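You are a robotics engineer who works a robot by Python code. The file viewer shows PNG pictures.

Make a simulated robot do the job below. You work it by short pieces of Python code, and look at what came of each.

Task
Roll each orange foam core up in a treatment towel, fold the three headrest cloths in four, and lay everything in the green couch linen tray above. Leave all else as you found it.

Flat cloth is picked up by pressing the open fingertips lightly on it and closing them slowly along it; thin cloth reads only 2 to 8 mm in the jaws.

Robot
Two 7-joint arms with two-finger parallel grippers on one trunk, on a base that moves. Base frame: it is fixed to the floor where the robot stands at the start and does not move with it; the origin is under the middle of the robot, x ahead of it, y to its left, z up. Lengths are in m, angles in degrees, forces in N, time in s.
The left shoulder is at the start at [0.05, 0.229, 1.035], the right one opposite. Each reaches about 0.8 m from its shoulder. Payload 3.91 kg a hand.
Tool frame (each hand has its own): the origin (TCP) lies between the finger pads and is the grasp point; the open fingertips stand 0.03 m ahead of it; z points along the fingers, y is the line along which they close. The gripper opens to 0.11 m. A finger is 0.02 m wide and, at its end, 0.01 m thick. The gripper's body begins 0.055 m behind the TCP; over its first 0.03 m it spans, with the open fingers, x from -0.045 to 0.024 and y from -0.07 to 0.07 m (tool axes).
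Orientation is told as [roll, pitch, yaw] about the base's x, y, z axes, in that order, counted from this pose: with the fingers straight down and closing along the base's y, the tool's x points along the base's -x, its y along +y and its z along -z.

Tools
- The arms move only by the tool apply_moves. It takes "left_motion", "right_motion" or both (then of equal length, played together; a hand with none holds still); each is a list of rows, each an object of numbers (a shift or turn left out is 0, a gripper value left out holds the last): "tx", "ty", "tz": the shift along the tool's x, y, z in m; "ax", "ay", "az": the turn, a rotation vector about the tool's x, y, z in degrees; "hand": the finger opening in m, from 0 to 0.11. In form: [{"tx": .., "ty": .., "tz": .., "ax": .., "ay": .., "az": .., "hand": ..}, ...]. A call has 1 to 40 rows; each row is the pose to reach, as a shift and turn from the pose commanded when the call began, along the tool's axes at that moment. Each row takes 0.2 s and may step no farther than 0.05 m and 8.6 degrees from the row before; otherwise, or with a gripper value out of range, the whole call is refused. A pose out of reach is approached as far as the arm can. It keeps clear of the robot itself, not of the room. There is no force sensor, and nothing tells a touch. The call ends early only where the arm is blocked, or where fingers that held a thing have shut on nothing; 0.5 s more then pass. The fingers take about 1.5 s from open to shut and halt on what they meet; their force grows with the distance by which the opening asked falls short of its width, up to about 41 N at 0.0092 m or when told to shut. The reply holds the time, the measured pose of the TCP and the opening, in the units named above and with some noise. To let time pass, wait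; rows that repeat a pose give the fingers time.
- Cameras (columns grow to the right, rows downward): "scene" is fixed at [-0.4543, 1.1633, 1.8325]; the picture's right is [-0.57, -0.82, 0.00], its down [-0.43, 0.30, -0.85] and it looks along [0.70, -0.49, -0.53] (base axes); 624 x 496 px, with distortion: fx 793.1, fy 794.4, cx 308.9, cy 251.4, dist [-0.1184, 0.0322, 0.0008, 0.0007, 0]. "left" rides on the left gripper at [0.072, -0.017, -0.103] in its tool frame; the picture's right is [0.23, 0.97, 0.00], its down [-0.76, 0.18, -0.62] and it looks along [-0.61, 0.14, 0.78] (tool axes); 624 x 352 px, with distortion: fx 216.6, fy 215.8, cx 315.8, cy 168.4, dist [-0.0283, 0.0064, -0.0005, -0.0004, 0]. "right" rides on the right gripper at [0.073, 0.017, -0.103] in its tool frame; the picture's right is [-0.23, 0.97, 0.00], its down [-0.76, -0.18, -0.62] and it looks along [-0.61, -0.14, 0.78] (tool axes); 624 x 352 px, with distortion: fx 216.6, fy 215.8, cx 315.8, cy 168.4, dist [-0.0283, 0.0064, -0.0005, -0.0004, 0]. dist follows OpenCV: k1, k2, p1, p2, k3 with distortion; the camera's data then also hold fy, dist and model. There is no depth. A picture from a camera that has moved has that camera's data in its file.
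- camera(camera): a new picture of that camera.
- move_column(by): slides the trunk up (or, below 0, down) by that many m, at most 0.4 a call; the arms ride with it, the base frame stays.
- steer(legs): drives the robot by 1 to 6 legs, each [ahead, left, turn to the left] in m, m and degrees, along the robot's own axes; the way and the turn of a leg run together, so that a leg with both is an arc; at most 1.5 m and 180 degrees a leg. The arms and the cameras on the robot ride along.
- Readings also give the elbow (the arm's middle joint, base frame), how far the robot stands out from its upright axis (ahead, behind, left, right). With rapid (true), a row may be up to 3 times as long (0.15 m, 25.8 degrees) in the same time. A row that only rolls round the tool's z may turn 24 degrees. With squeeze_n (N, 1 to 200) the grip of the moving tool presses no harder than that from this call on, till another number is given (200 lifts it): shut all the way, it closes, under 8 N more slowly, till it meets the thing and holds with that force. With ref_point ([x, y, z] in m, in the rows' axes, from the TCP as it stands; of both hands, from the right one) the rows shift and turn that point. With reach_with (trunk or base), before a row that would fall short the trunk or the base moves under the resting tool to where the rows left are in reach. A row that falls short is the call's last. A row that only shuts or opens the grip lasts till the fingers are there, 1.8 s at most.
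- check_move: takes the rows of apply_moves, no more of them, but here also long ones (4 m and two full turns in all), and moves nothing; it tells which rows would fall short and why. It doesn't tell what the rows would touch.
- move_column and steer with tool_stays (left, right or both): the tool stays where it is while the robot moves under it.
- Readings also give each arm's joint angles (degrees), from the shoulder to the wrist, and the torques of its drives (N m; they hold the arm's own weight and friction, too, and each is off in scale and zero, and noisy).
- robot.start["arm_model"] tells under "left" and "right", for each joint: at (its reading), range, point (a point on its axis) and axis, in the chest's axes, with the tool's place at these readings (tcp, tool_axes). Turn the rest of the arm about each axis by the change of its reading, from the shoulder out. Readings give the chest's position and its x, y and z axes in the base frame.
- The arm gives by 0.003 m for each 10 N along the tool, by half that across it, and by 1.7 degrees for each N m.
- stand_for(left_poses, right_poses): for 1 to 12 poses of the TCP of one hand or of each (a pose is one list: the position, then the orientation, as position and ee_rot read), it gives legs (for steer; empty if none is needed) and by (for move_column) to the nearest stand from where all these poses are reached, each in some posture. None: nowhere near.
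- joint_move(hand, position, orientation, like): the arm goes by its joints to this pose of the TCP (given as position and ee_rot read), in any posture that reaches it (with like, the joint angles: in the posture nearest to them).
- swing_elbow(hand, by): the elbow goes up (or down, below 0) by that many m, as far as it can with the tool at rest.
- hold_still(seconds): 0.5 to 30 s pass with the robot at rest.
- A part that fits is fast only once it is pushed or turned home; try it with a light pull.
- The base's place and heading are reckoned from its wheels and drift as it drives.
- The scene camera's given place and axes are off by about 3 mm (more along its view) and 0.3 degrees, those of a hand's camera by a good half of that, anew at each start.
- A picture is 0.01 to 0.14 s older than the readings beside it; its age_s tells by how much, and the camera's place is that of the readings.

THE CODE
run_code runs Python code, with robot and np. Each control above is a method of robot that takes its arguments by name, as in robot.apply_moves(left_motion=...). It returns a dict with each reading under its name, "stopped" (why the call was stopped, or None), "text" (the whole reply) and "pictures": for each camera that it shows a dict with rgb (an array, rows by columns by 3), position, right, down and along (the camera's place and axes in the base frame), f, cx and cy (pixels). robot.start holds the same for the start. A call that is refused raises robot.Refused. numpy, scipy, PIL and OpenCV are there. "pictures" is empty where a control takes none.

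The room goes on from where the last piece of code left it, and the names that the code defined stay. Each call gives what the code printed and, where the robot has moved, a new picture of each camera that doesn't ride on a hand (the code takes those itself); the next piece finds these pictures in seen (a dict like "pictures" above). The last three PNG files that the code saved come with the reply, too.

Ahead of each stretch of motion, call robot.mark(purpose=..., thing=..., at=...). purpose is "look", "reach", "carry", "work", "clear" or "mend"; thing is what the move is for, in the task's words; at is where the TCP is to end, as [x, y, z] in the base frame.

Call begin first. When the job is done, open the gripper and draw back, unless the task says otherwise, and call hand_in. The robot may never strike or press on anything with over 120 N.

Request:
begin()

```text
The code runs in /workdir/runs/start0.
time_s: 0.0
left_position: [0.3058, 0.4528, 0.9961]
left_ee_rot: [0.1, -0.3, -0.3]
left_grip_width: 0.1102
left_joint angles: [28.2, 111.7, -13.5, 112.8, 113.8, -96.7, 16.1]
left_joint torques: [4.3, 8.31, 5.45, -2.64, -0.1, -0.03, -0.05]
left_elbow: [0.0149, 0.519, 1.1419]
right_position: [0.4685, 0.0172, 1.0031]
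right_ee_rot: [-0.1, -0.3, -0.1]
right_grip_width: 0.1102
right_joint angles: [111.5, 7.6, -91.1, 74.5, -70.2, 97.3, -112.0]
right_joint torques: [14.32, 1.4, 5.63, -1.25, 0.03, -0.14, -0.12]
right_elbow: [0.3391, -0.2501, 1.1479]
trunk travel left (down, up): [-0.255, 0.248]
robot x, y, heading: [-0.0009, 0.0016, 0.1]
stands out: [0.51, 0.3, 0.58, 0.31]
chest position: [0.0001, 0.0001, 1.0354]
chest axes: [[1.0, 0.0, 0.0], [0.0, 1.0, 0.0], [0.0, 0.0, 1.0]]
at 0 s; pictures: scene
```

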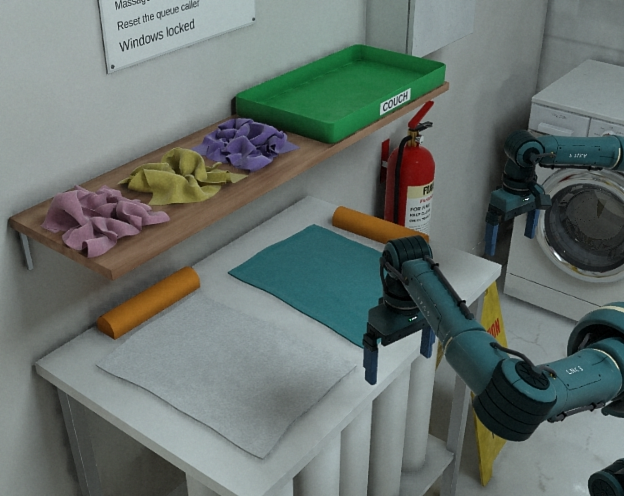

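```python
import numpy as np, cv2, json
from PIL import Image
print(robot.start.keys())
for k,v in robot.start.items():
    if k not in ('pictures',): print(k, v)
P={}
for c in ['scene','left','right']:
    r=robot.camera(camera=c)
    P[c]=r['pictures'][c]
    print(c,{k:v for k,v in P[c].items() if k!='rgb'})
    im=Image.fromarray(P[c]['rgb'])
    im.resize((im.width*2,im.height*2),Image.LANCZOS).save(f'{c}0.png')
```

```text
dict_keys(['stopped', 'text', 'time_s', 'left_position', 'left_ee_rot', 'left_grip_width', 'left_joint angles', 'left_joint torques', 'left_elbow', 'right_position', 'right_ee_rot', 'right_grip_width', 'right_joint angles', 'right_joint torques', 'right_elbow', 'trunk travel left (down, up)', 'robot x, y, heading', 'stands out', 'chest position', 'chest axes', 'pictures', 'arm_model'])
stopped None
text time_s: 0.0
left_position: [0.3058, 0.4528, 0.9961]
left_ee_rot: [0.1, -0.3, -0.3]
left_grip_width: 0.1102
left_joint angles: [28.2, 111.7, -13.5, 112.8, 113.8, -96.7, 16.1]
left_joint torques: [4.3, 8.31, 5.45, -2.64, -0.1, -0.03, -0.05]
left_elbow: [0.0149, 0.519, 1.1419]
right_position: [0.4685, 0.0172, 1.0031]
right_ee_rot: [-0.1, -0.3, -0.1]
right_grip_width: 0.1102
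right_joint angles: [111.5, 7.6, -91.1, 74.5, -70.2, 97.3, -112.0]
right_joint torques: [14.32, 1.4, 5.63, -1.25, 0.03, -0.14, -0.12]
right_elbow: [0.3391, -0.2501, 1.1479]
trunk travel left (down, up): [-0.255, 0.248]
robot x, y, heading: [-0.0009, 0.0016, 0.1]
stands out: [0.51, 0.3, 0.58, 0.31]
chest position: [0.0001, 0.0001, 1.0354]
chest axes: [[1.0, 0.0, 0.0], [0.0, 1.0, 0.0], [0.0, 0.0, 1.0]]
time_s 0.0
left_position [0.3058, 0.4528, 0.9961]
left_ee_rot [0.1, -0.3, -0.3]
left_grip_width 0.1102
left_joint angles [28.2, 111.7, -13.5, 112.8, 113.8, -96.7, 16.1]
left_joint torques [4.3, 8.31, 5.45, -2.64, -0.1, -0.03, -0.05]
left_elbow [0.0149, 0.519, 1.1419]
right_position [0.4685, 0.0172, 1.0031]
right_ee_rot [-0.1, -0.3, -0.1]
right_grip_width 0.1102
right_joint angles [111.5, 7.6, -91.1, 74.5, -70.2, 97.3, -112.0]
right_joint torques [14.32, 1.4, 5.63, -1.25, 0.03, -0.14, -0.12]
right_elbow [0.3391, -0.2501, 1.1479]
trunk travel left (down, up) [-0.255, 0.248]
robot x, y, heading [-0.0009, 0.0016, 0.1]
stands out [0.51, 0.3, 0.58, 0.31]
chest position [0.0001, 0.0001, 1.0354]
chest axes [[1.0, 0.0, 0.0], [0.0, 1.0, 0.0], [0.0, 0.0, 1.0]]
arm_model {'left': {'at': [28.15, 111.67, -13.47, 112.8, 113.82, -96.73, 16.1], 'range': [[-66.0, 170.0], [-23.0, 147.0], [-147.0, 147.0], [2.0, 144.0], [-164.0, 164.0], [-115.0, 115.0], [-172.0, 172.0]], 'point': [[0.05, 0.1646, 0.0], [0.05, 0.229, 0.0], [0.0338, 0.3154, 0.0303], [0.0152, 0.5188, 0.1063], [0.1108, 0.5097, 0.126], [0.305, 0.4524, 0.1506], [0.3053, 0.4525, 0.0956]], 'axis': [[0.0, -1.0, 0.0], [0.8817, 0.0, 0.4718], [0.1742, -0.9293, -0.3256], [0.221, 0.3591, -0.9068], [-0.9521, 0.2808, -0.1209], [-0.2825, -0.9593, -0.0033], [-0.0045, -0.0021, 1.0]], 'slides': [False, False, False, False, False, False, False], 'tcp':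 [0.3059, 0.4528, -0.0394], 'tool_axes': [[-1.0, 0.0054, -0.0045], [0.0054, 1.0, 0.0022], [0.0045, 0.0021, -1.0]]}, 'right': {'at': [111.46, 7.63, -91.07, 74.5, -70.24, 97.29, -111.98], 'range': [[-66.0, 170.0], [-23.0, 147.0], [-147.0, 147.0], [2.0, 144.0], [-164.0, 164.0], [-115.0, 115.0], [-172.0, 172.0]], 'point': [[0.05, -0.1646, 0.0], [0.05, -0.229, 0.0], [0.1358, -0.2414, 0.0337], [0.3386, -0.2504, 0.1131], [0.3914, -0.17, 0.1321], [0.4673, 0.0176, 0.158], [0.4676, 0.0175, 0.103]], 'axis': [[0.0, -1.0, 0.0], [0.3659, 0.0, -0.9306], [0.9224, -0.1329, 0.3627], [-0.3635, 0.0186, 0.9314], [0.3722, 0.9194, 0.127], [-0.9266, 0.376, -0.0061], [0.0057, -0.0023, -1.0]], 'slides': [False, False, False, False, False, False, False], 'tcp': [0.4684, 0.0172, -0.032], 'tool_axes': [[-1.0, 0.0019, -0.0057], [0.0019, 1.0, -0.0022], [0.0057, -0.0023, -1.0]]}}
scene {'position': array([-0.4543,  1.1633,  1.8325]), 'right': array([-0.5723, -0.82  ,  0.    ]), 'down': array([-0.4318,  0.3014, -0.8501]), 'along': array([ 0.6971, -0.4866, -0.5266]), 'f': 793.1, 'cx': 308.9, 'cy': 251.4, 'fy': 794.4, 'dist': array([-0.1184,  0.0322,  0.0008,  0.0007,  0.    ]), 'model': 'radial', 'age_s': 0.089}
left {'position': array([0.2329, 0.436 , 1.0986]), 'right': array([-2.224e-01,  9.750e-01,  9.000e-04]), 'down': array([0.7586, 0.1725, 0.6283]), 'along': array([ 0.6124,  0.1405, -0.778 ]), 'f': 216.6, 'cx': 315.8, 'cy': 168.4, 'fy': 215.8, 'dist': array([-0.0283,  0.0064, -0.0005, -0.0004,  0.    ]), 'model': 'radial', 'age_s': 0.079}
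right {'position': array([0.3956, 0.0344, 1.1056]), 'right': array([ 2.287e-01,  9.735e-01, -5.000e-04]), 'down': array([ 0.7568, -0.1774,  0.6291]), 'along': array([ 0.6124, -0.1442, -0.7773]), 'f': 216.6, 'cx': 315.8, 'cy': 168.4, 'fy': 215.8, 'dist': array([-0.0283,  0.0064, -0.0005, -0.0004,  0.    ]), 'model': 'radial', 'age_s': 0.089}
at 0 s; pictures: scene0.png, left0.png, right0.png
```

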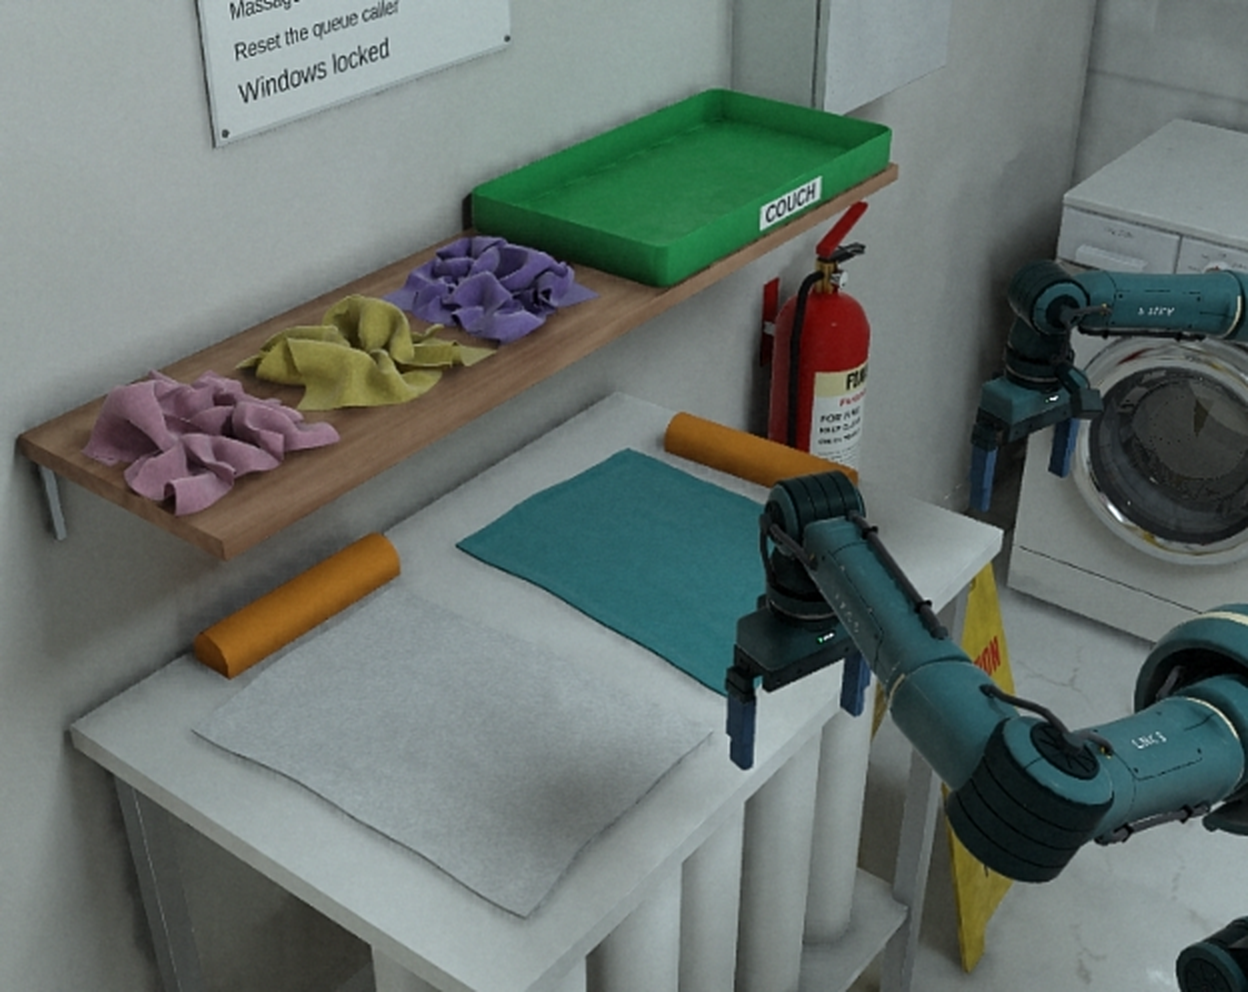

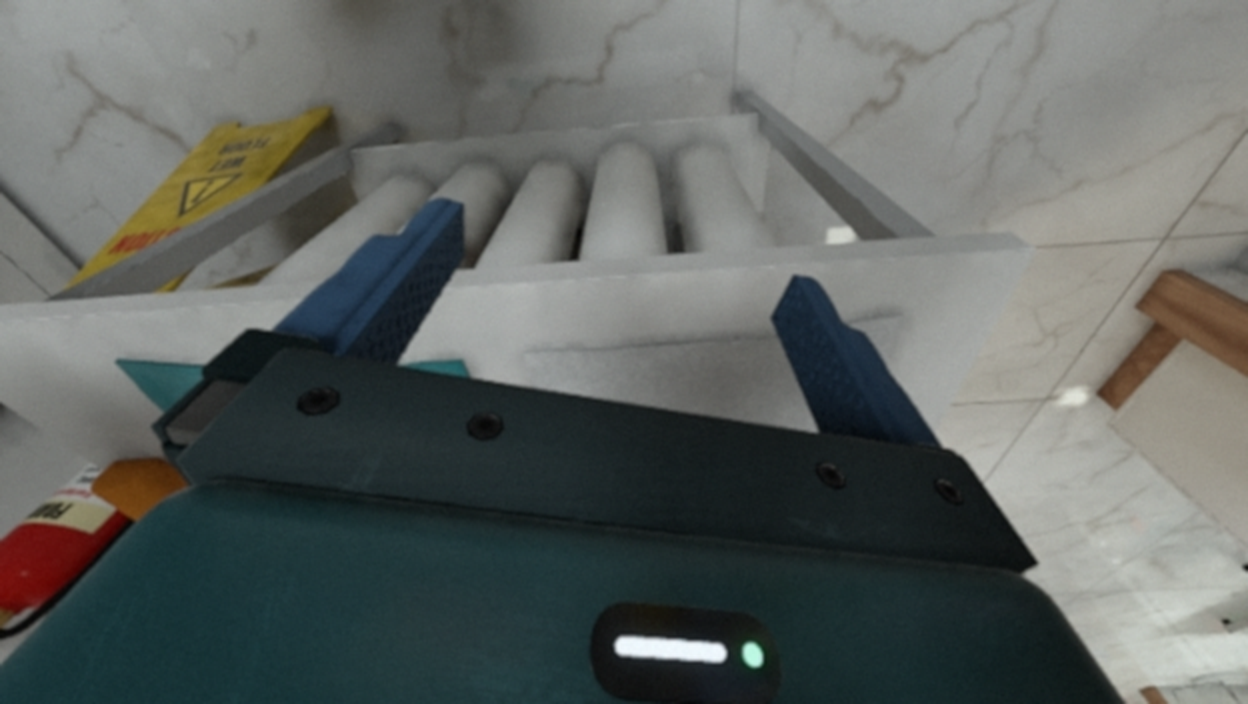

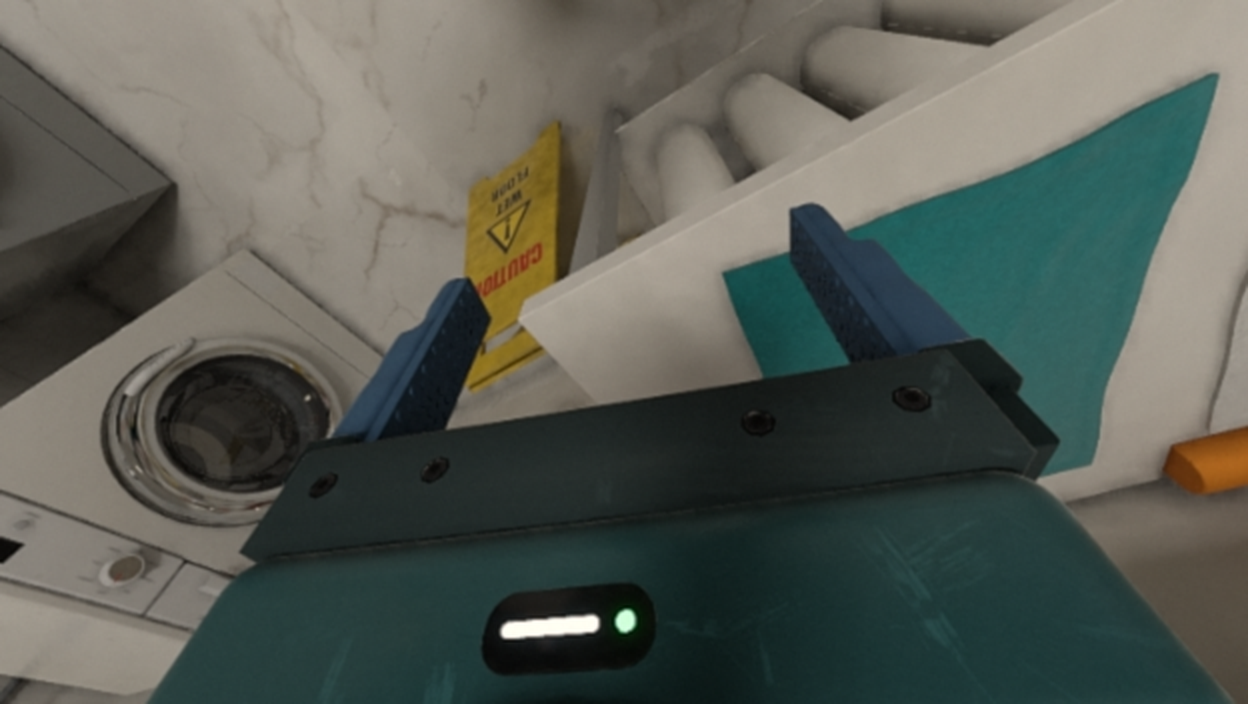

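```python
def K(p): return np.array([[p['f'],0,p['cx']],[0,p.get('fy',p['f']),p['cy']],[0,0,1.]])
def ray(p,u,v):
    n=cv2.undistortPoints(np.array([[[u,v]]],float),K(p),np.array(p['dist'],float))[0,0]
    d=n[0]*np.array(p['right'])+n[1]*np.array(p['down'])+np.array(p['along'])
    return np.array(p['position'],float),d/np.linalg.norm(d)
def onz(p,u,v,z):
    o,d=ray(p,u,v); return o+d*(z-o[2])/d[2]
def proj(p,X):
    X=np.atleast_2d(np.array(X,float))-np.array(p['position'])
    C=np.stack([X@np.array(p['right']),X@np.array(p['down']),X@np.array(p['along'])],1)
    uv,_=cv2.projectPoints(C,np.zeros(3),np.zeros(3),K(p),np.array(p['dist'],float))
    return uv[:,0,:]
def tri(*obs):
    A=np.zeros((3,3));b=np.zeros(3);R=[]
    for p,u,v in obs:
        o,d=ray(p,u,v);M=np.eye(3)-np.outer(d,d);A+=M;b+=M@o;R.append((o,M))
    X=np.linalg.solve(A,b)
    return X.round(4),[round(float(np.linalg.norm(M@(X-o))),4) for o,M in R]
def crop(p,x0,y0,x1,y1,s,name,grid=20):
    from PIL import ImageDraw
    rgb=p['rgb'] if isinstance(p,dict) else p
    im=Image.fromarray(rgb).crop((x0,y0,x1,y1)).resize(((x1-x0)*s,(y1-y0)*s),Image.BICUBIC)
    d=ImageDraw.Draw(im)
    if grid:
        for x in range((x0//grid+1)*grid,x1,grid):
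            X=(x-x0+.5)*s; d.line([(X,0),(X,8)],fill=(255,0,0)); d.text((X+2,8),str(x),fill=(255,0,0))
        for y in range((y0//grid+1)*grid,y1,grid):
            Y=(y-y0+.5)*s; d.line([(0,Y),(8,Y)],fill=(255,0,0)); d.text((10,Y-5),str(y),fill=(255,0,0))
    im.save(name)
np.set_printoptions(precision=4,suppress=True)
S,L,R=P['scene'],P['left'],P['right']
h=lambda a,b:(a/2-.25,b/2-.25)
print('table near right',tri((S,*h(1003,531)),(R,*h(520,319))))
print('teal near-left',tri((L,*h(465,361)),(R,*h(1218,73))))
print('teal near-right',tri((L,*h(117,360)),(R,*h(723,272))))
print('teal far-left',tri((S,*h(456,545)),(R,*h(1093,464))))
print('white near-left',tri((S,*h(524,916)),(L,*h(900,315))))
print('white near-right',tri((S,*h(712,733)),(L,*h(525,352))))
crop(S,0,160,320,496,4,'a.png')
crop(S,200,20,520,350,4,'b.png')
```

```text
table near right (array([ 0.5707, -0.1008,  0.8283]), [0.0043, 0.0043])
teal near-left (array([0.5046, 0.3522, 0.8249]), [0.0005, 0.0005])
teal near-right (array([0.5665, 0.0616, 0.831 ]), [0.0007, 0.0007])
teal far-left (array([0.9074, 0.4415, 0.8292]), [0.0007, 0.0007])
white near-left (array([0.3763, 0.6825, 0.8281]), [0.0013, 0.0013])
white near-right (array([0.4777, 0.4022, 0.8278]), [0.0024, 0.0024])
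at 0 s; pictures: a.png, b.png
```

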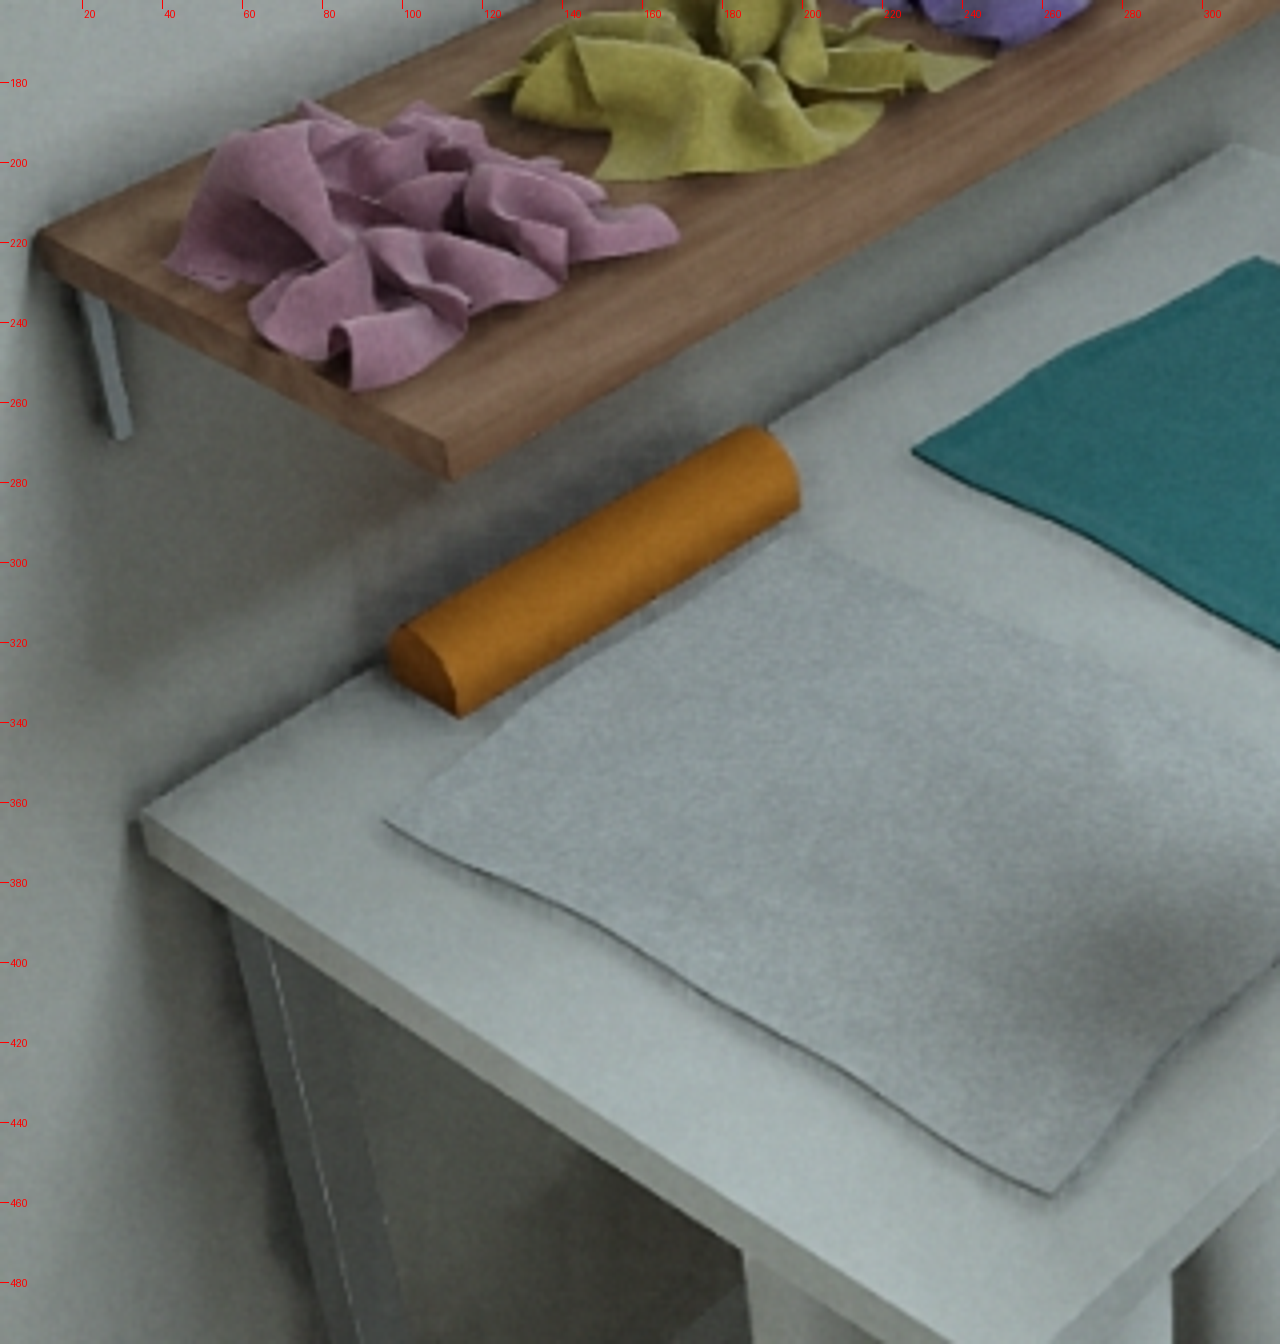

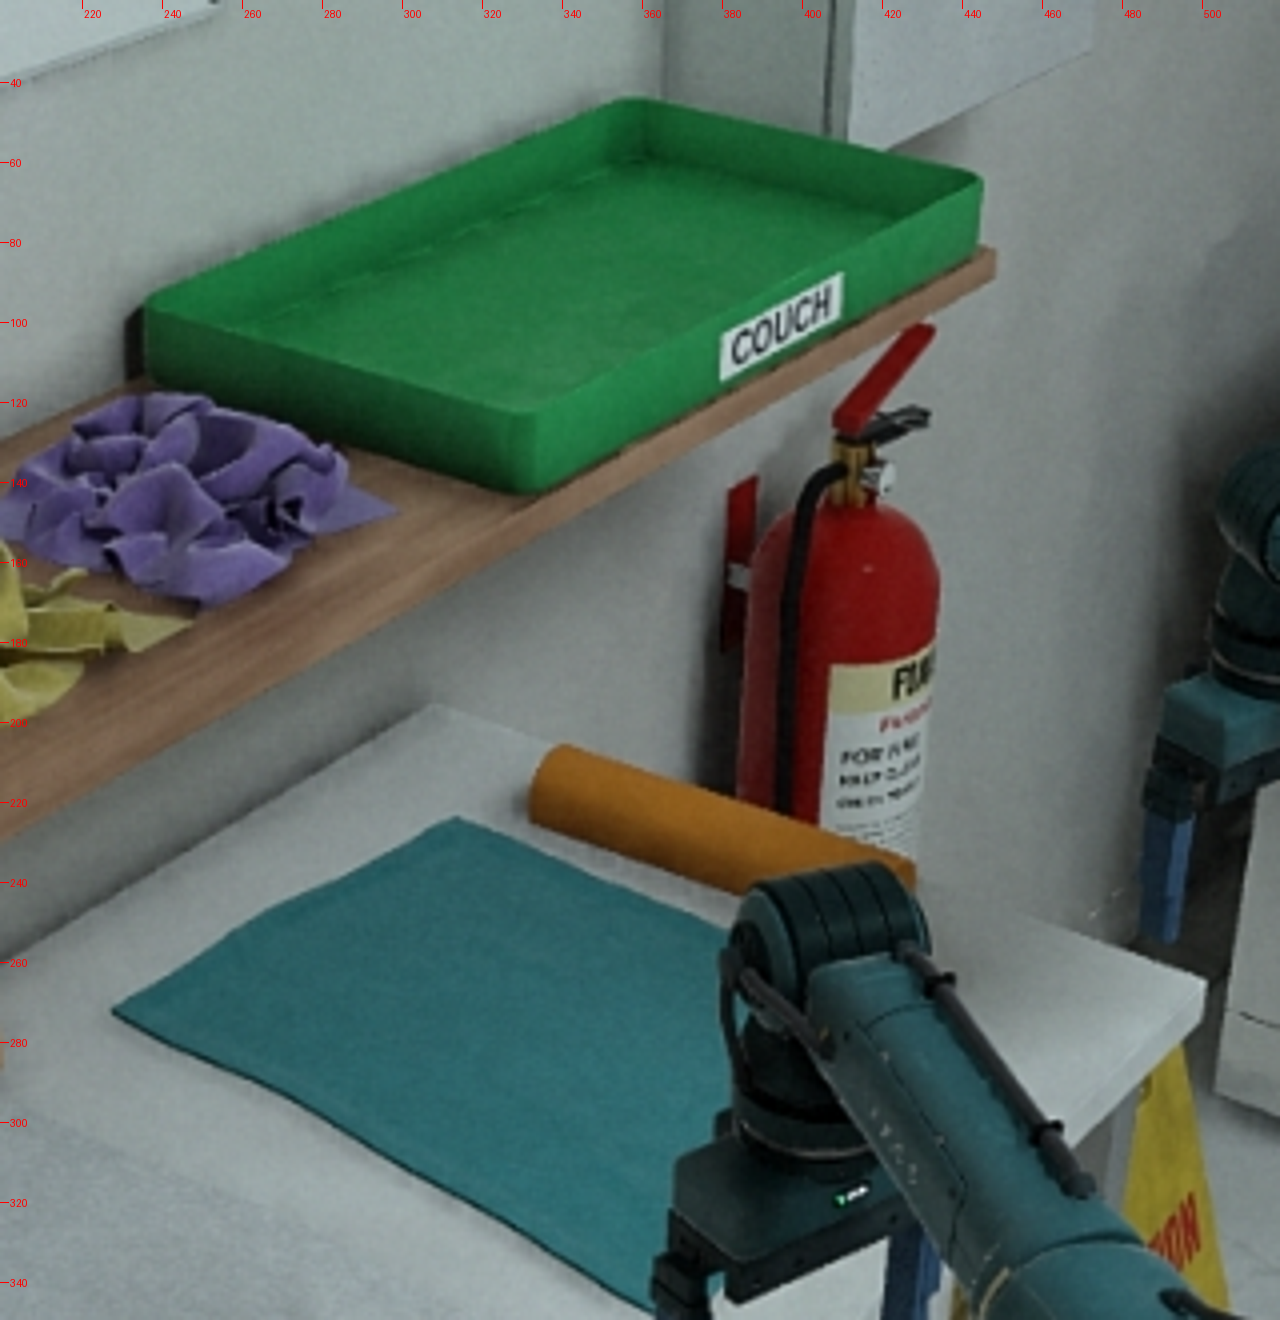

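```python
zt=0.826
for n,(u,v) in dict(nr=(501,265),fr=(308.5,195.5),fl=(34.5,363),nl_edge=(240,496),nl_edge2=(150,440)).items():
    print(n,onz(S,u,v,zt))
print('L nl corner',onz(L,*h(1033,251),zt),onz(L,*h(1010,233),zt), onz(L,*h(950,403),zt), onz(L,*h(10,319),zt))
print('R',onz(R,*h(520,319),zt),onz(R,*h(1180,0),zt),onz(R,*h(597,403),zt),onz(R,*h(1060,502),zt))
for n,(u,v) in dict(w_fl=(95.5,364.5),w_nl=(262,458),w_nr=(356,366.5),w_fr=(197,294),t_fl=(227.5,272),t_fr=(314,223.5),c1a=(114,338.5),c1b=(199.5,286.5),c1c=(96.5,327),c2a=(332,225)).items():
    print(n,onz(S,u,v,zt+.002))
crop(S,85,255,215,350,9,'a.png',10)
crop(R,540,190,624,270,12,'b.png',10)
crop(L,0,190,130,330,8,'c.png',10)
```

```text
nr [ 0.5689 -0.1038  0.826 ]
fr [1.1152 0.0691 0.826 ]
fl [0.8457 0.9226 0.826 ]
nl_edge [0.3253 0.7556 0.826 ]
nl_edge2 [0.523  0.8216 0.826 ]
L nl corner [0.3074 0.7455 0.826 ] [0.2995 0.7187 0.826 ] [0.459  0.7943 0.826 ] [ 0.5404 -0.0068  0.826 ]
R [ 0.5768 -0.1009  0.826 ] [0.4612 0.311  0.826 ] [ 0.6866 -0.0683  0.826 ] [0.9965 0.4418 0.826 ]
w_fl [0.7697 0.8226 0.828 ]
w_nl [0.3741 0.6826 0.828 ]
w_nr [0.4733 0.4036 0.828 ]
w_fr [0.8706 0.5413 0.828 ]
t_fl [0.9091 0.4411 0.828 ]
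t_fr [0.9786 0.1472 0.828 ]
c1a [0.8265 0.7587 0.828 ]
c1b [0.8936 0.5227 0.828 ]
c1c [0.8841 0.7738 0.828 ]
c2a [0.9462 0.1141 0.828 ]
at 0 s; pictures: a.png, b.png, c.png
```

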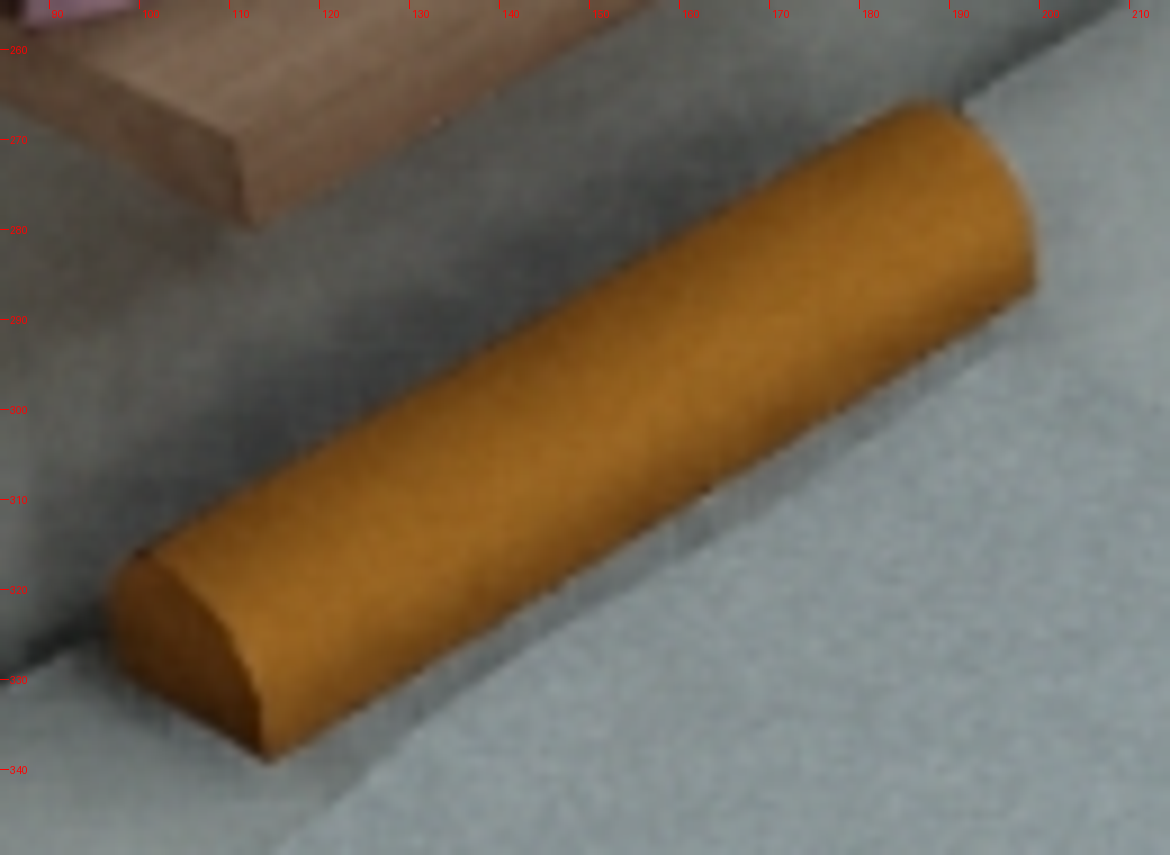

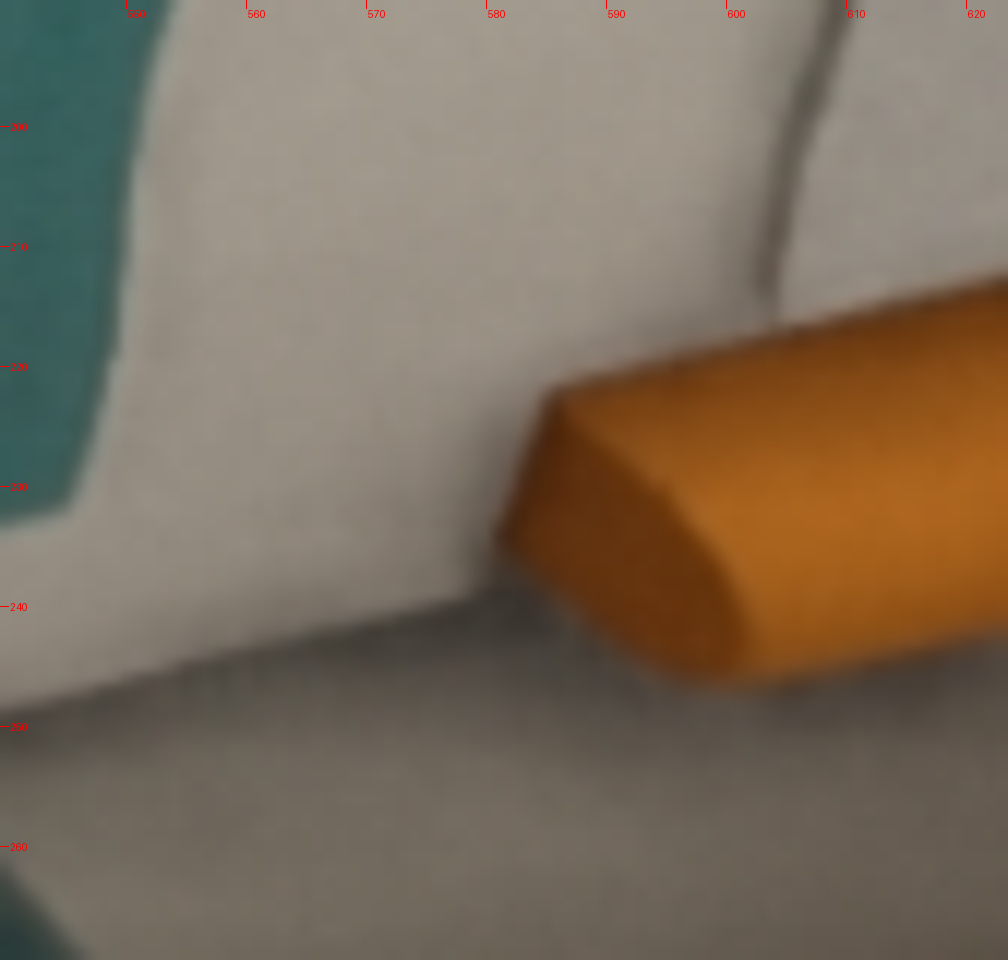

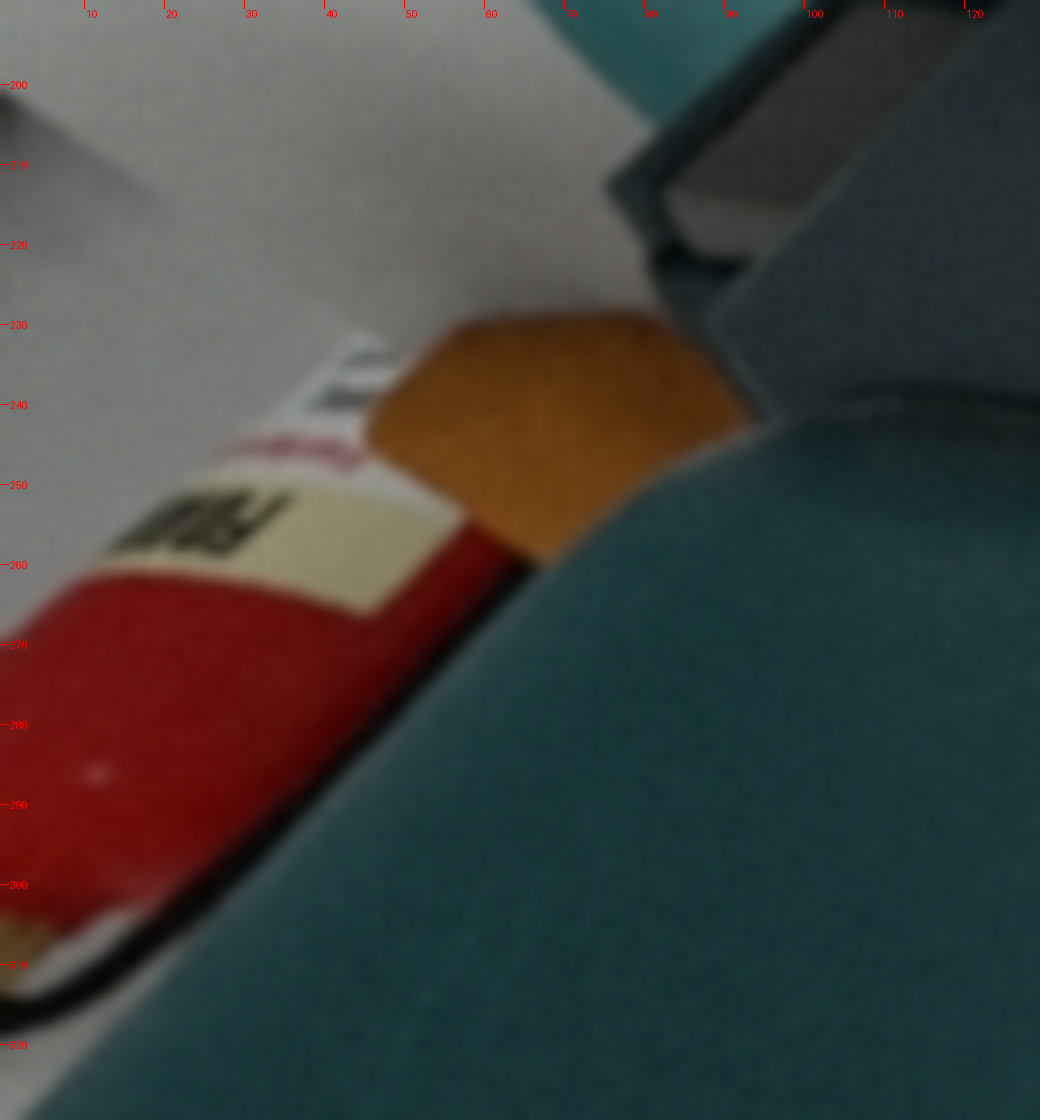

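```python
TH=np.radians(17.5); O=np.array([0.4345,0.323,0])
RT=np.array([[np.cos(TH),-np.sin(TH),0],[np.sin(TH),np.cos(TH),0],[0,0,1]])
toT=lambda X:(np.array(X,float)-O)@RT
toB=lambda X:np.array(X,float)@RT.T+O
def onT(p,u,v,z): return toT(onz(p,u,v,z))
def onU(p,u,v,U,ax=0):
    o,d=ray(p,u,v); o=toT(o); d=d@RT; return o+d*(U-o[ax])/d[ax]
for n,(u,v) in dict(nr=(501,265),fr=(308.5,195.5),fl=(34.5,363),w_fl=(95.5,364.5),w_nl=(262,458),w_nr=(356,366.5),w_fr=(197,294),t_fl=(227.5,272),t_fr=(314,223.5),c1a=(114,338.5),c1b=(199.5,286.5),c1c=(97,327.5),c2a=(332,225)).items():
    print(n,onT(S,u,v,zt+.002))
print('teal nl',toT([0.5046, 0.3522, 0.8249]),'nr',toT([0.5665, 0.0616, 0.831]))
print('core2 L',onT(L,58,229.5,zt),onT(L,79,228,zt))
print('core1 R',onT(R,585.5,222,zt),onT(R,581,234,zt))
print('robot',toT([0,0,0]))
for U in (0.573,0.58,0.59):
    b=onU(S,7.5,217.5,U); z=b[2]
    print(U,'shelf back-left',b,'front-left',onT(S,110.5,269.5,z),'front-right',onT(S,448.5,82,z),'back mid',onT(S,234,114,z))
    print(' tray base fl',onT(S,332,143,z),'fr',onT(S,444.5,81,z),'bl',onT(S,235.5,114,z))
print('core top',onU(S,100,315.5,0.297,1),onU(S,103,316.5,0.297,1),onU(S,106,319,0.297,1),onU(S,110,324,0.297,1),onU(S,112.5,331,0.297,1),onU(S,96.5,322,0.297,1))
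```

```text
nr [-0.0014 -0.4444  0.828 ]
fr [ 0.5705 -0.4438  0.828 ]
fl [0.5701 0.4494 0.828 ]
w_fl [0.4699 0.3757 0.828 ]
w_nl [0.0505 0.3611 0.828 ]
w_nr [0.0613 0.0652 0.828 ]
w_fr [0.4816 0.0771 0.828 ]
t_fl [ 0.4882 -0.0301  0.828 ]
t_fr [ 0.4661 -0.3313  0.828 ]
c1a [0.5049 0.2977 0.828 ]
c1b [0.4979 0.0524 0.828 ]
c1c [0.5622 0.2952 0.828 ]
c2a [ 0.4252 -0.3531  0.828 ]
teal nl [0.0756 0.0068 0.8249] nr [ 0.0473 -0.289   0.831 ]
core2 L [ 0.1866 -0.4215  0.826 ] [ 0.1848 -0.3702  0.826 ]
core1 R [0.4976 0.0458 0.826 ] [0.5494 0.0451 0.826 ]
robot [-0.5115 -0.1774  0.    ]
0.573 shelf back-left [0.573  0.4343 1.1511] front-left [0.2921 0.4319 1.1511] front-right [ 0.2913 -0.6602  1.1511] back mid [ 0.5735 -0.1695  1.1511]
 tray base fl [ 0.3007 -0.1745  1.1511] fr [ 0.3029 -0.6604  1.1511] bl [ 0.5707 -0.1715  1.1511]
0.58 shelf back-left [0.58   0.4305 1.1471] front-left [0.2974 0.4281 1.1471] front-right [ 0.2966 -0.6706  1.1471] back mid [ 0.5805 -0.1769  1.1471]
 tray base fl [ 0.306  -0.1819  1.1471] fr [ 0.3083 -0.6707  1.1471] bl [ 0.5777 -0.179   1.1471]
0.59 shelf back-left [0.59   0.425  1.1412] front-left [0.305  0.4226 1.1412] front-right [ 0.3042 -0.6854  1.1412] back mid [ 0.5905 -0.1875  1.1412]
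 tray base fl [ 0.3137 -0.1926  1.1412] fr [ 0.316  -0.6855  1.1412] bl [ 0.5877 -0.1896  1.1412]
core top [0.5411 0.297  0.8698] [0.5311 0.297  0.8718] [0.5222 0.297  0.8695] [0.5112 0.297  0.8619] [0.5067 0.297  0.8461] [0.5577 0.297  0.8455]
at 0 s; pictures: none, as the robot has not moved
```

```python
print('sign foot S',onT(S,484,486,0),'R',onT(R,*h(560,122),0),onT(R,*h(472,183),0),'L',onT(L,*h(330,107),0),onT(L,*h(218,125),0))
print('leg R foot',onT(R,*h(613,110),0),onT(L,*h(392,128),0),'leg L foot',onT(L,*h(742,95),0))
X,e=tri((R,*h(618,131)),(L,*h(352,150)));print('lower shelf corner',toT(X),e)
print('lower shelf left',onT(L,*h(757,115),X[2]))
print('washer corner',onT(R,*h(247,251),0),'grey cab',onT(R,*h(176,184),0.0),onT(R,*h(176,184),0.5))
print('couch',onT(L,*h(1165,272),0.0),onT(L,*h(1165,272),0.4),onT(L,*h(1105,400),0.0))
for q in ([-0.05,-0.2,0.25],[-0.35,-0.2,0.25],[-0.35,-0.45,0.25],[-0.1,-0.45,0.25]): print(q,proj(S,toB(q)))
crop(S,440,280,624,496,5,'a.png')
crop(S,30,110,310,270,5,'b.png',10)
```

```text
sign foot S [-0.0212 -0.5384  0.    ] R [-0.003 -0.533  0.   ] [-0.0024 -0.813   0.    ] L [-0.013  -0.5408  0.    ] [-0.0009 -0.8283  0.    ]
leg R foot [ 0.039  -0.4122  0.    ] [ 0.044  -0.4161  0.    ] leg L foot [0.043  0.4023 0.    ]
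lower shelf corner [ 0.0386 -0.394   0.2207] [0.0037, 0.0037]
lower shelf left [0.0382 0.3855 0.2207]
washer corner [-0.1945 -1.5093  0.    ] grey cab [-0.4026 -1.4786  0.    ] [-0.2766 -0.9291  0.5   ]
couch [0.6068 1.707  0.    ] [0.3282 1.1468 0.4   ] [1.1829 1.8722 0.    ]
[-0.05, -0.2, 0.25] [[444.5878 506.0137]]
[-0.35, -0.2, 0.25] [[555.2071 565.1087]]
[-0.35, -0.45, 0.25] [[594.3844 498.594 ]]
[-0.1, -0.45, 0.25] [[506.5618 456.2383]]
at 0 s; pictures: a.png, b.png
```

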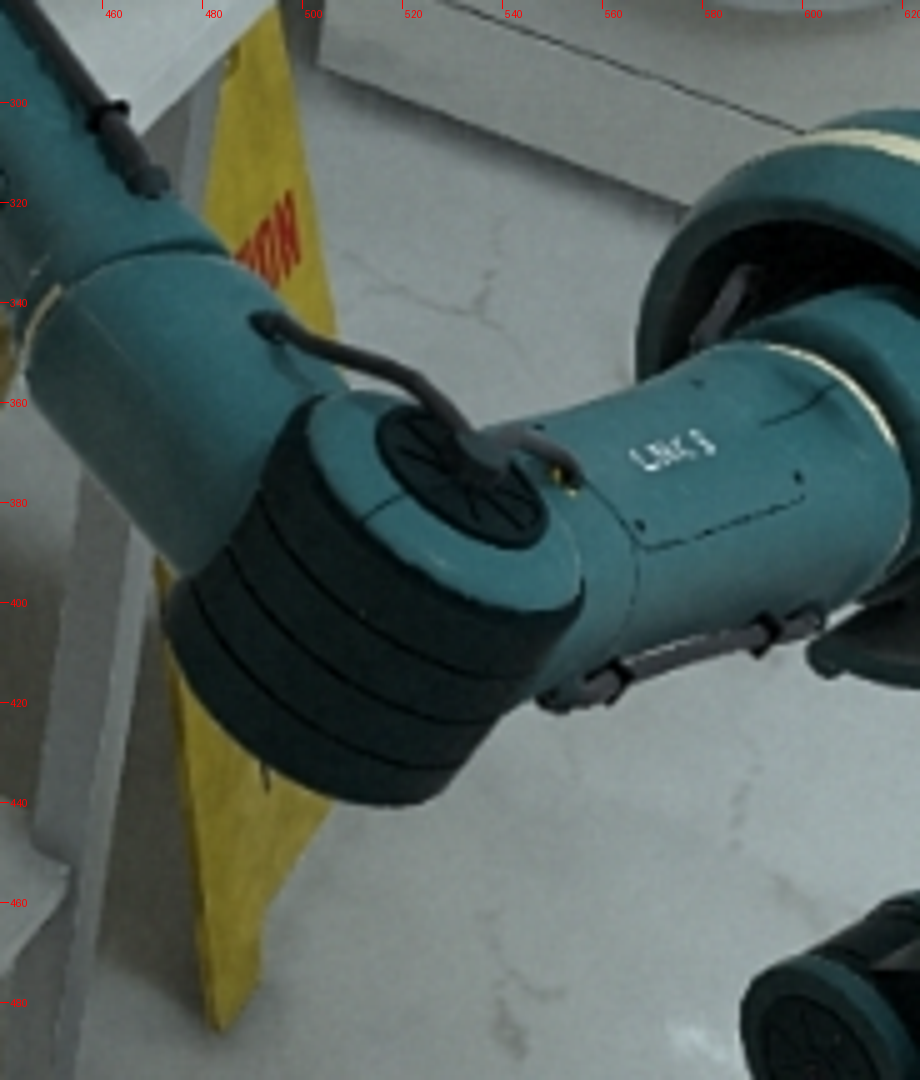

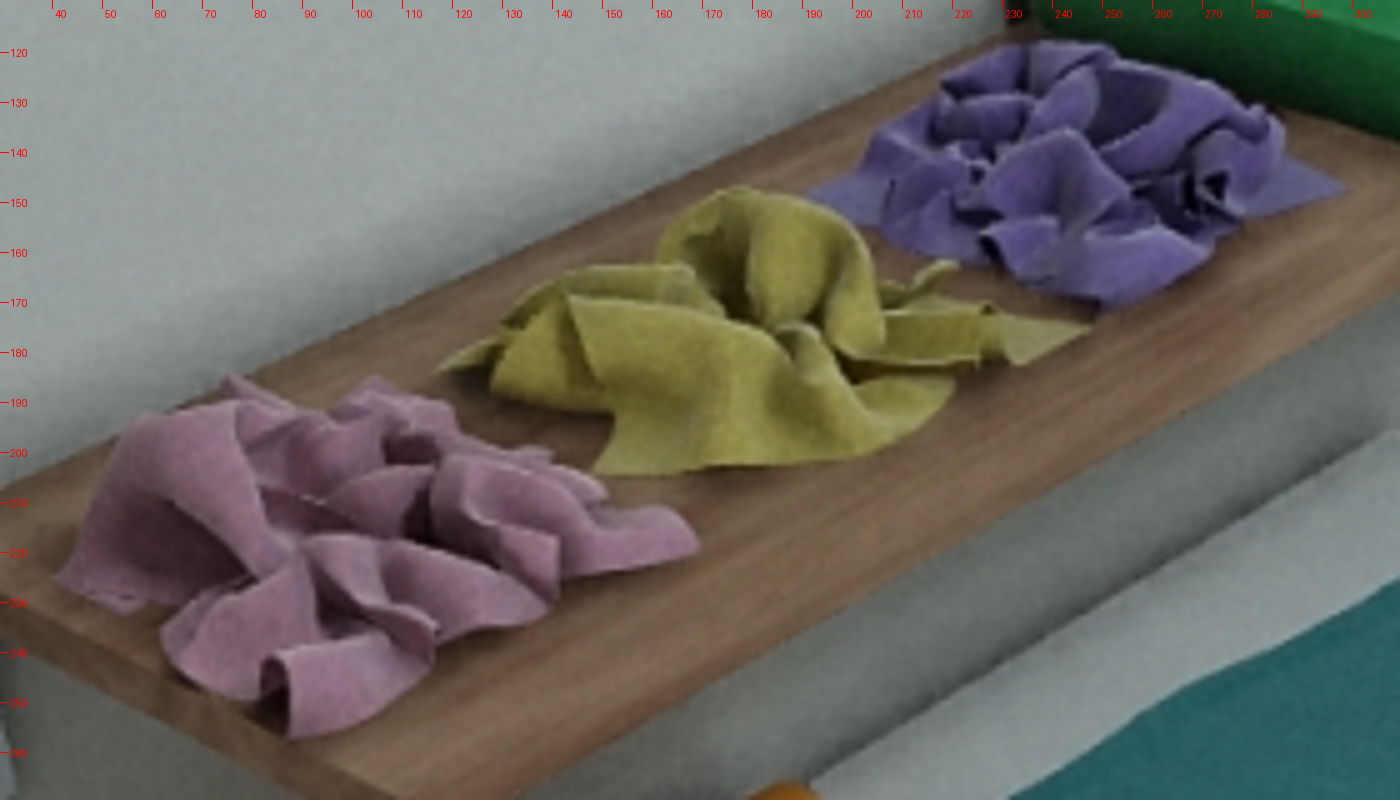

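```python
from scipy.spatial.transform import Rotation as Rot, Slerp
zs=1.15
for n,pts in dict(pink=[(41,225.5),(87.5,257),(169,218.5),(75,187)],yel=[(118,183.5),(148.5,204),(247.5,174)],pur=[(191,148),(250,171),(299,147)]).items():
    print(n,[onT(S,*p,zs+.002)[:2].round(3).tolist() for p in pts])
for z in (0.1,0.3,0.5,0.7,0.9): print(z,onz(S,600,482,z))
R0=np.diag([-1.,1,-1])
def rpy2R(r): return Rot.from_euler('xyz',r,degrees=True).as_matrix()@R0
def R2rpy(M): return Rot.from_matrix(M@R0.T).as_euler('xyz',degrees=True)
print(rpy2R(robot.start['left_ee_rot']))
AM=robot.start['arm_model']
def fk(hand,q):
    m=AM[hand];Rm=np.eye(3);t=np.zeros(3);pts=[]
    for i in range(7):
        p=np.array(m['point'][i]);a=np.array(m['axis'][i]);a=a/np.linalg.norm(a)
        pts.append(Rm@p+t)
        Ri=Rot.from_rotvec(a*np.radians(q[i]-m['at'][i])).as_matrix()
        t=t+Rm@(p-Ri@p);Rm=Rm@Ri
    return Rm@np.array(m['tcp'])+t,Rm@np.array(m['tool_axes']).T,np.array(pts)
for hand in('left','right'):
    p,M,pts=fk(hand,[0,0,0,0,0,0,0]);print(hand,p,'\n',M,'\n',pts)
def RTool(yaw=0,tilt=0,roll=0,az=0):
    # table frame: spin about own axis (yaw), then lean the fingers toward direction az (0=away from robot) by tilt; roll about u
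    lean=Rot.from_rotvec(np.radians(tilt)*np.array([np.sin(np.radians(az)),-np.cos(np.radians(az)),0])).as_matrix()
    return Rot.from_euler('x',roll,degrees=True).as_matrix()@lean@Rot.from_euler('z',yaw,degrees=True).as_matrix()@R0
print(RTool(0,30))
for tilt in (0,15,30,45):
  for yaw in (90,-90):
    M=RT@RTool(yaw,tilt)
    pose=list(toB([0.525,0.17,0.865]))+list(R2rpy(M))
    r=robot.stand_for(left_poses=[pose]);print(tilt,yaw,r['text'])
```

```text
pink [[0.498, 0.415], [0.35, 0.431], [0.336, 0.261], [0.569, 0.285]]
yel [[0.514, 0.226], [0.405, 0.246], [0.343, 0.045]]
pur [[0.517, 0.025], [0.348, 0.032], [0.342, -0.115]]
0.1 [ 0.3314 -0.4046  0.1   ]
0.3 [ 0.2407 -0.2236  0.3   ]
0.5 [ 0.15   -0.0426  0.5   ]
0.7 [0.0593 0.1384 0.7   ]
0.9 [-0.0314  0.3194  0.9   ]
[[-1.      0.0052  0.0052]
 [ 0.0052  1.      0.0017]
 [-0.0052  0.0017 -1.    ]]
left [ 0.05    0.229  -0.7999] 
 [[-1.      0.     -0.    ]
 [-0.      1.      0.    ]
 [ 0.      0.0001 -1.    ]] 
 [[ 0.05    0.1646  0.    ]
 [ 0.05    0.229   0.    ]
 [ 0.05    0.229  -0.093 ]
 [ 0.07    0.229  -0.31  ]
 [ 0.05    0.229  -0.4059]
 [ 0.0499  0.229  -0.6099]
 [ 0.05    0.229  -0.6649]]
right [ 0.0501 -0.2292 -0.8001] 
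 [[-1.     -0.      0.0002]
 [ 0.      1.     -0.0001]
 [-0.0002  0.     -1.    ]] 
 [[ 0.05   -0.1646  0.    ]
 [ 0.05   -0.229   0.    ]
 [ 0.05   -0.2291 -0.093 ]
 [ 0.07   -0.2291 -0.3101]
 [ 0.05   -0.2291 -0.4061]
 [ 0.0501 -0.2292 -0.6101]
 [ 0.0501 -0.2292 -0.6651]]
[[-0.866  0.     0.5  ]
 [ 0.     1.     0.   ]
 [-0.5    0.    -0.866]]
0 90 legs: [[0.15, 0.3, 0.0], [0.0, 0.0, -60.0]]
by: 0.0
0 -90 legs: [[0.15, 0.3, 0.0], [0.0, 0.0, -60.0]]
by: 0.0
15 90 legs: [[0.15, 0.3, 0.0], [0.0, 0.0, -30.0]]
by: 0.0
15 -90 legs: [[0.15, 0.3, 0.0], [0.0, 0.0, -30.0]]
by: 0.0
30 90 legs: [[0.15, 0.3, 0.0], [0.0, 0.0, -30.0]]
by: 0.0
30 -90 legs: [[0.15, 0.3, 0.0], [0.0, 0.0, -30.0]]
by: 0.0
45 90 legs: [[0.15, 0.225, 0.0], [0.0, 0.0, -30.0]]
by: 0.0
45 -90 legs: [[0.15, 0.225, 0.0], [0.0, 0.0, -30.0]]
by: 0.0
at 0 s; pictures: scene
```

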